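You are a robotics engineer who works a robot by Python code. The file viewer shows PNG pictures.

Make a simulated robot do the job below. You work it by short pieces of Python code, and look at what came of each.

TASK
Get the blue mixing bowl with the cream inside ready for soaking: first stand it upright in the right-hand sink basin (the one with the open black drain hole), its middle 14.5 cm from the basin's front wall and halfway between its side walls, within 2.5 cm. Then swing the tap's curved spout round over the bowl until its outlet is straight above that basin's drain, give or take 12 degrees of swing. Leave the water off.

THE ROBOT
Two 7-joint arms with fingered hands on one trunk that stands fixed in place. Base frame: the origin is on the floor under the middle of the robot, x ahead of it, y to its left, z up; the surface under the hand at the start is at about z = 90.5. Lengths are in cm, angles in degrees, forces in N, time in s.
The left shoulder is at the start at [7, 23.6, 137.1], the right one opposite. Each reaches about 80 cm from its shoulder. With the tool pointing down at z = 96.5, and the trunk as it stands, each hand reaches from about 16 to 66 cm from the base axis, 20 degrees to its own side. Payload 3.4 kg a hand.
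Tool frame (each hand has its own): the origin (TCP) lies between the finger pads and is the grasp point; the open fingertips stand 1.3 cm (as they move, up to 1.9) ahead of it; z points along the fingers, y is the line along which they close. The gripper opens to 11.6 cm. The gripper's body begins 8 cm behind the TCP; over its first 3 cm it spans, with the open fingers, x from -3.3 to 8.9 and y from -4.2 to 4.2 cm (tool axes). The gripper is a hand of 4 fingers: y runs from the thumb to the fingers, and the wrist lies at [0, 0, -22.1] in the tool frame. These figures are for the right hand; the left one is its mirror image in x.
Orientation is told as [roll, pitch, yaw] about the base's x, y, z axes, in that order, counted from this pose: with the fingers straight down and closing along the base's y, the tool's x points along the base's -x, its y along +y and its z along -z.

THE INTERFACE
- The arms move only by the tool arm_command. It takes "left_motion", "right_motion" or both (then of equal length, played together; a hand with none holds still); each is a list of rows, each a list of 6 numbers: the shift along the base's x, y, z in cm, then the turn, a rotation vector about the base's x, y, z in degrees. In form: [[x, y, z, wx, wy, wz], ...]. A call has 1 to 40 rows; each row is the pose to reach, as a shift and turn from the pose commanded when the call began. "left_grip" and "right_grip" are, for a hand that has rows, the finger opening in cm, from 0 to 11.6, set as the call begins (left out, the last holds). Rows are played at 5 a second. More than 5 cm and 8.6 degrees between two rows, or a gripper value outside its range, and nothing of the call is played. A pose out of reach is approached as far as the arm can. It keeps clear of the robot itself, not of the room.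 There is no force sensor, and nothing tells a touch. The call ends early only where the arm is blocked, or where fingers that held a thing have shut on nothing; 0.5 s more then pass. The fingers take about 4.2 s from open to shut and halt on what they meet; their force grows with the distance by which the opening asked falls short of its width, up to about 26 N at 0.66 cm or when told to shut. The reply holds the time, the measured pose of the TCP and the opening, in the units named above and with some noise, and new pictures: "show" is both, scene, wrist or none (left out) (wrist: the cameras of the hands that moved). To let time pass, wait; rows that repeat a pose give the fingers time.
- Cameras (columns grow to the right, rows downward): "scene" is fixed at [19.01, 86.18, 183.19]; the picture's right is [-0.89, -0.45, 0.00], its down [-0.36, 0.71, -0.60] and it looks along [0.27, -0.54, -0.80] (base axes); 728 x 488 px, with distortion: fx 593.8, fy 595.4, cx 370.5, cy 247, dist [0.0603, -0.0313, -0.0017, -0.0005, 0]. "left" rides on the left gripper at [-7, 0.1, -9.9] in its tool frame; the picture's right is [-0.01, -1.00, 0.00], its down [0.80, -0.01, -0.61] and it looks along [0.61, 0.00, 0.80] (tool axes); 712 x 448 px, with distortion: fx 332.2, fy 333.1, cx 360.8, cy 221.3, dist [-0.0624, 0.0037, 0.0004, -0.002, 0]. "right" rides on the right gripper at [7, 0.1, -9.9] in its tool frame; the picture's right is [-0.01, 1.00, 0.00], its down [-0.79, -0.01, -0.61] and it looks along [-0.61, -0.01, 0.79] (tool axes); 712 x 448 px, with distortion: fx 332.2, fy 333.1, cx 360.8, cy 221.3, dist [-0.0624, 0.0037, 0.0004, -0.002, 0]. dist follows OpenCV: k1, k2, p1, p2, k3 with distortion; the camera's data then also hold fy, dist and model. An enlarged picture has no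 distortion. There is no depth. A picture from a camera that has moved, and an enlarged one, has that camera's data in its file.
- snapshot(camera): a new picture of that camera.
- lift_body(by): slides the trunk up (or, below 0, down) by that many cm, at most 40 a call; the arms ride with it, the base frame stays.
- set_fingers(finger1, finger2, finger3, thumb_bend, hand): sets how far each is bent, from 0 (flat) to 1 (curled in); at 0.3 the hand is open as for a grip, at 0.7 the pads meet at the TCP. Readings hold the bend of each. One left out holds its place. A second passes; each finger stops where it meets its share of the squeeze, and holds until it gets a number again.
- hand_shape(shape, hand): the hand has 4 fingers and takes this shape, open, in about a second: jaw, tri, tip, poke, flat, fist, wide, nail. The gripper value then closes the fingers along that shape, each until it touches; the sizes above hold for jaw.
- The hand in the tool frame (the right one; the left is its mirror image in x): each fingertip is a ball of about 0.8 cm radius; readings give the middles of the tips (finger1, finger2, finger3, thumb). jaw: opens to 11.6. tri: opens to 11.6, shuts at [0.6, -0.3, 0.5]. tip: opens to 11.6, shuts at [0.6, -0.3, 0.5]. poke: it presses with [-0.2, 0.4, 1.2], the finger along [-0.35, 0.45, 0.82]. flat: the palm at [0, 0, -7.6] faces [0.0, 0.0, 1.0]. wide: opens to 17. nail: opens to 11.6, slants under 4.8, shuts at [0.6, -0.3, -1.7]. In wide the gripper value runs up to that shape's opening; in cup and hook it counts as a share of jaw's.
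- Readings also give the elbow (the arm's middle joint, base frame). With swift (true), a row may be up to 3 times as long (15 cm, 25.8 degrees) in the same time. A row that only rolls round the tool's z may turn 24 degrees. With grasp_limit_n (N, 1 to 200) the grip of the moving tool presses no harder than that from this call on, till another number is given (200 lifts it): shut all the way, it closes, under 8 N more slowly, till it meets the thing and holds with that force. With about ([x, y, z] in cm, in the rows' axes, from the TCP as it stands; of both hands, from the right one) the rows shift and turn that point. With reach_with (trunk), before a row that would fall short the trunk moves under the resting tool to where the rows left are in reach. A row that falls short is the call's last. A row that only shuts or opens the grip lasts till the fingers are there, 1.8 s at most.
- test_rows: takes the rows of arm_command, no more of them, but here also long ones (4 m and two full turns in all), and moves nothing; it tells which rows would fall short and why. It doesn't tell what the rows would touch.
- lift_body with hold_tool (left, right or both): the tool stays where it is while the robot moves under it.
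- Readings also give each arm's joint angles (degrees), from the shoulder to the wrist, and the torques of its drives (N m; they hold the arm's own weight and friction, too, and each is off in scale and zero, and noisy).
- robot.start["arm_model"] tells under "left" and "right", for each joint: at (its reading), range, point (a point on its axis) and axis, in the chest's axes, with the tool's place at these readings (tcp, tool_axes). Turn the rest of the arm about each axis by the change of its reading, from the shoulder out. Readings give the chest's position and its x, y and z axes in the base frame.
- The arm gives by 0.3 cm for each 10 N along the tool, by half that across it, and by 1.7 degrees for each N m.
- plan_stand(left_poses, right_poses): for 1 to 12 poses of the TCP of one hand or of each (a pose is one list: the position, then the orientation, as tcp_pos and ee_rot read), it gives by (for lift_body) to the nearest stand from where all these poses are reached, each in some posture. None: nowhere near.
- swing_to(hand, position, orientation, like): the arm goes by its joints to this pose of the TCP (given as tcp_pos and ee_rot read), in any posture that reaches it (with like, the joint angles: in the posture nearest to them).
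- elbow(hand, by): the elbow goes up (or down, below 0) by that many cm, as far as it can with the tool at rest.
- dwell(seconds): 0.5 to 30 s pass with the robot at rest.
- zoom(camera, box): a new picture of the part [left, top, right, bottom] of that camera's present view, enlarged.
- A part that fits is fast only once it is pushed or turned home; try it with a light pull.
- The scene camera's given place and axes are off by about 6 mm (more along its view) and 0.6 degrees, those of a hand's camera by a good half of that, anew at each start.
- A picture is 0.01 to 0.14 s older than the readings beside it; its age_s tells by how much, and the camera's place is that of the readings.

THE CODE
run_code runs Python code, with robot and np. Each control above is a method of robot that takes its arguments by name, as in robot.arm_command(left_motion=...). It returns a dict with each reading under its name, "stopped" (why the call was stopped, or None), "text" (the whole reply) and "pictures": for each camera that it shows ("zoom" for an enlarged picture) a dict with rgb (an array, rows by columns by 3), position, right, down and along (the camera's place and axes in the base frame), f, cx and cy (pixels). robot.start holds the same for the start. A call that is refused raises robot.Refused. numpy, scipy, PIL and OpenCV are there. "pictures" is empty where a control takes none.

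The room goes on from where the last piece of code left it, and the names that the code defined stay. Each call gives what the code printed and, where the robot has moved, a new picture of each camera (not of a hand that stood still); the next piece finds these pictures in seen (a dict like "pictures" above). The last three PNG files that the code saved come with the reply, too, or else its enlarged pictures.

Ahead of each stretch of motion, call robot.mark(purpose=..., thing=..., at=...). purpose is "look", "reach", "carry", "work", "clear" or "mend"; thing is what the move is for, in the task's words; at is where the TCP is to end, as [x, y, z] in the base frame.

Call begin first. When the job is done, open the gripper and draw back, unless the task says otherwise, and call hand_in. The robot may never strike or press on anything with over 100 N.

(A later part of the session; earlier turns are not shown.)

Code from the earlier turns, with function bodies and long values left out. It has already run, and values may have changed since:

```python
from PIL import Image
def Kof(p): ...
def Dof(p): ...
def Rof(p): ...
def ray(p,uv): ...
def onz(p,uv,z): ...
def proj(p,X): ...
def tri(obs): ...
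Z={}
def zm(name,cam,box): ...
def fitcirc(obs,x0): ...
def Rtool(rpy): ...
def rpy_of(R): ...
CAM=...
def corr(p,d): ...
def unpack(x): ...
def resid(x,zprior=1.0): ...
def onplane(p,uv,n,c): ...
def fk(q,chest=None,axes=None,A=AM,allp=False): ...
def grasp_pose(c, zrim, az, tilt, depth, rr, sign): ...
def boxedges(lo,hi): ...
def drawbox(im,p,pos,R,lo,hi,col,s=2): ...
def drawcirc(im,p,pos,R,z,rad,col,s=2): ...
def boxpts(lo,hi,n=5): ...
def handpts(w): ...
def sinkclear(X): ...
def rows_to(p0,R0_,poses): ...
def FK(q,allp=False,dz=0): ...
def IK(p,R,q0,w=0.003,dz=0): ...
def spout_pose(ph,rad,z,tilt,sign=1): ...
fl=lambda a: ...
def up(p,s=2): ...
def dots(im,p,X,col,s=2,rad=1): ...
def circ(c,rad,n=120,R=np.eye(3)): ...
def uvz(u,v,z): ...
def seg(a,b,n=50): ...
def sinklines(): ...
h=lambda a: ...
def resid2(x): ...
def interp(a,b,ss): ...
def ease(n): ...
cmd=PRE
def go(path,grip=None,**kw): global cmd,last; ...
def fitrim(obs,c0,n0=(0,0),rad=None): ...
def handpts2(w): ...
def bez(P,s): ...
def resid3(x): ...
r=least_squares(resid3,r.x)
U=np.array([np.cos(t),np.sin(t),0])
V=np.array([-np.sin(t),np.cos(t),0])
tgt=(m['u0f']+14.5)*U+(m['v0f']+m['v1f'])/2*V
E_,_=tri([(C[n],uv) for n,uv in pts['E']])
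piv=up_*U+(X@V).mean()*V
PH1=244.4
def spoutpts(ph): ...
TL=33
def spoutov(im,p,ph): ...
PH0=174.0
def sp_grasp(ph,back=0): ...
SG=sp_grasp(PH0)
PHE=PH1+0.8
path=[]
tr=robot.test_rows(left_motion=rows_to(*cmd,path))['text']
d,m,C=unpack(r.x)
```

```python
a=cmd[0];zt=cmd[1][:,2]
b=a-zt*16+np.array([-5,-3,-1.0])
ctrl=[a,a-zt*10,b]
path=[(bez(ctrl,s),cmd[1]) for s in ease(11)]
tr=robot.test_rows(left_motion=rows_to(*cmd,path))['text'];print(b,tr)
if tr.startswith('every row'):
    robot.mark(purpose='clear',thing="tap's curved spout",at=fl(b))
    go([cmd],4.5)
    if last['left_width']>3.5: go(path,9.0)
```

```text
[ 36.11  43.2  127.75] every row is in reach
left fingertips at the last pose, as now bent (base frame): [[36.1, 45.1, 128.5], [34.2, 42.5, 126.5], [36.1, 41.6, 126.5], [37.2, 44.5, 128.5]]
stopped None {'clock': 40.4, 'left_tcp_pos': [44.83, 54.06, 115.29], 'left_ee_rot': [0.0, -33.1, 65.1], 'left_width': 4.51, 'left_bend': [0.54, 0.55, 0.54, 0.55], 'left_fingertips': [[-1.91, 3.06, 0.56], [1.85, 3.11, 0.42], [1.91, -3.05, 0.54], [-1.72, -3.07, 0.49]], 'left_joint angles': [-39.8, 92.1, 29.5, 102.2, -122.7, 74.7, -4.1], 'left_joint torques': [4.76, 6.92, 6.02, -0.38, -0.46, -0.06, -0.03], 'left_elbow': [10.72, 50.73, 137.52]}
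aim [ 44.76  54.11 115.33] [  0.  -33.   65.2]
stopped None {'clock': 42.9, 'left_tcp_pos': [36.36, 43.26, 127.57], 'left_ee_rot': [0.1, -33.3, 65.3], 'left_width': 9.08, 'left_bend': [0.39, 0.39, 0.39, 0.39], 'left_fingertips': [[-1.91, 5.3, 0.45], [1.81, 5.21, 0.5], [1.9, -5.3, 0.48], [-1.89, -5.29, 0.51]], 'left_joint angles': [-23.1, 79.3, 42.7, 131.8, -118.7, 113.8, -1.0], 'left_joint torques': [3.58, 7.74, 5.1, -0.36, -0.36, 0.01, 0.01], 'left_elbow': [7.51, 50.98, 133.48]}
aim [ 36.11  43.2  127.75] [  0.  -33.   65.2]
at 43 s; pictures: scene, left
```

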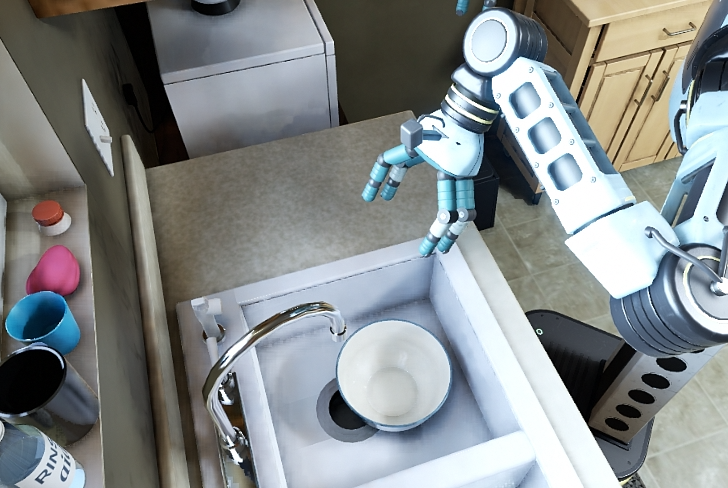

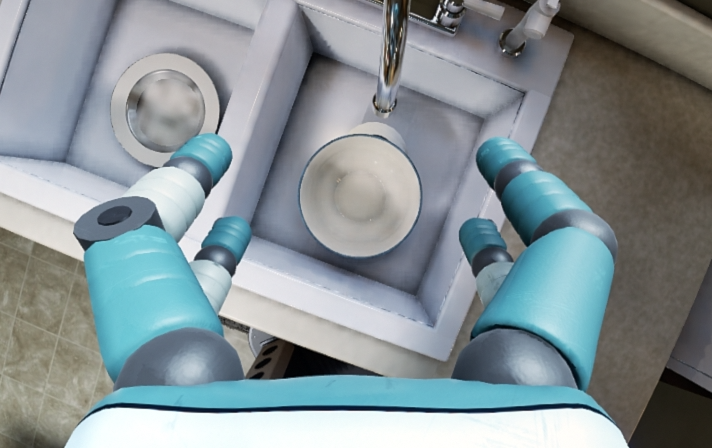

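```python
Z['l10']=seen['left'];CAM['l10']=2
zm('z_s10','scene',[190,280,460,470]);CAM['z_s10']=0
d,m,C=unpack(r.x)
o1=h([[787,470],[812,352],[880,268],[970,220],[1075,204],[1190,223],[1290,283],[1355,370],[1377,470],[1355,585],[1290,676],[1190,734],[1085,749],[970,728],[870,665],[808,575]])
o2=[[300,192],[314,155],[358,134],[402,152],[421,195],[405,238],[360,258],[317,238]]
cb,Rb,f=fitrim([(C['z_s10'],o1),(C['l10'],o2)],[36.5,43.4,85],(.5,1))
print(cb,'tilt',np.degrees(np.arccos(Rb[2,2])),np.abs(f).max(),'from front',cb@U-m['u0f'],'off middle',cb@V-(m['v0f']+m['v1f'])/2)
O,e=tri([(C['z_s10'],[397,124]),(C['l10'],[384.5,102])]);print(O,e,np.degrees(np.arctan2(*(O-piv)[[1,0]]))%360,PH1)
im=up(Z['z_s10']);dots(im,C['z_s10'],circ(cb,m['br'],120,Rb),(255,0,0));dots(im,C['z_s10'],circ(O,1.25,30),(0,0,255));Image.fromarray(im).save('a.png')
```

```text
z_s10 (485, 728, 3) 1531.8 480.1 -84.9 [ 0.27 -0.54 -0.8 ]
[36.74 43.37 84.93] tilt 1.0587254371164412 0.40781933473744025 from front 14.778146616293647 off middle -0.3629992538809148
[ 42.7   50.87 107.33] [0.02, 0.02] 243.71917447783477 244.4
at 43 s; pictures: z_s10.png, a.png
```

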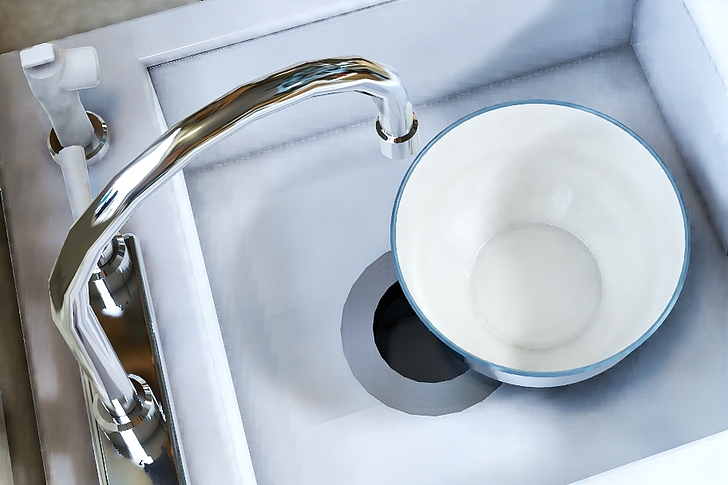

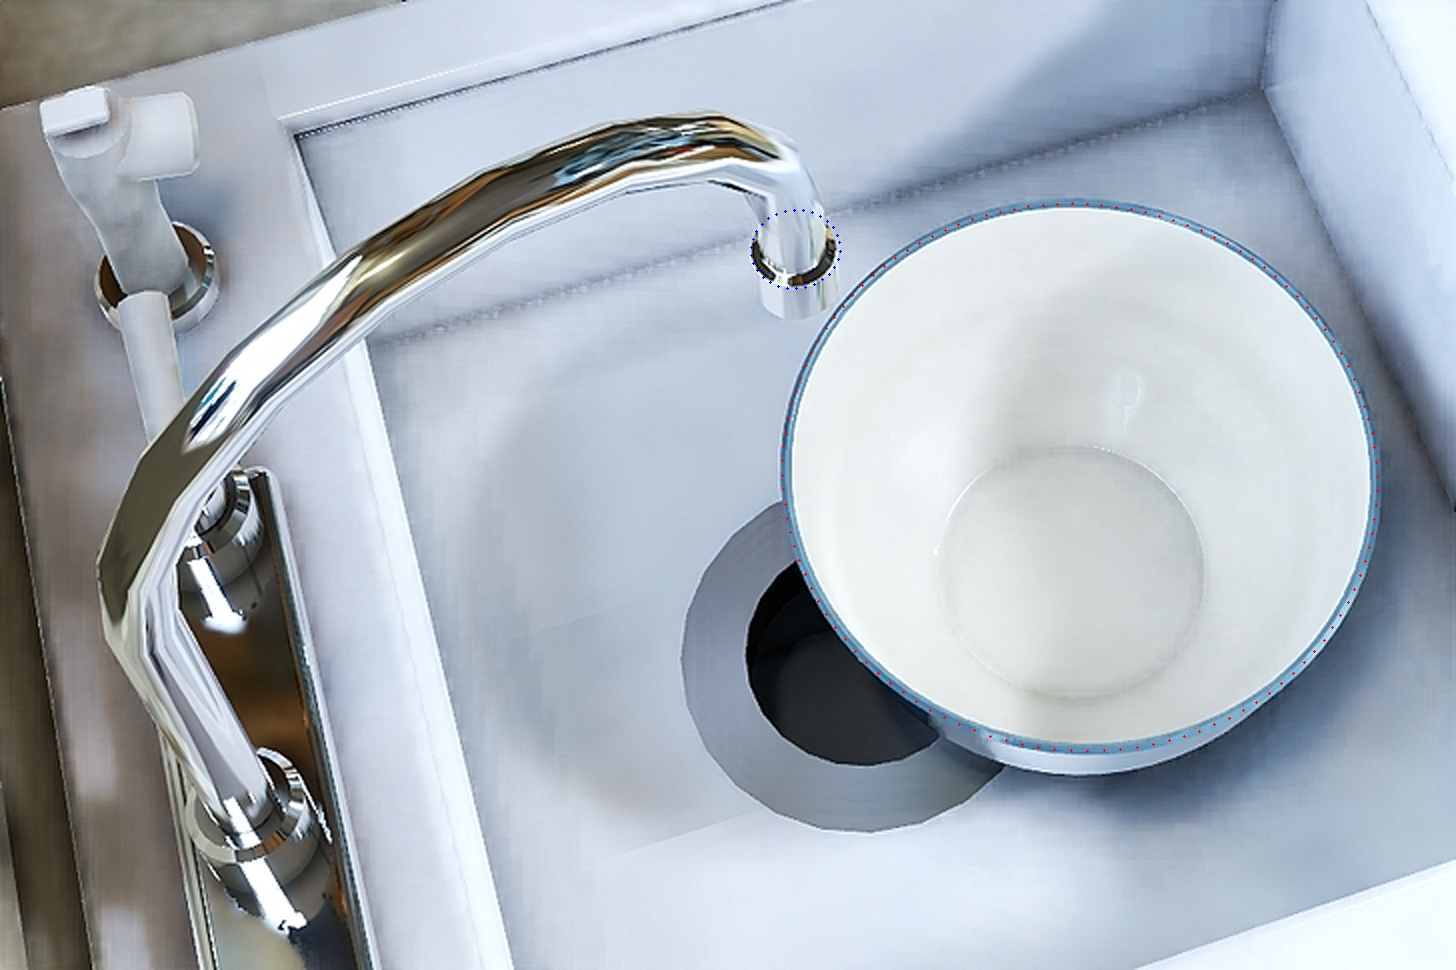

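Request:
hand_in()

```text
Handed in.
```

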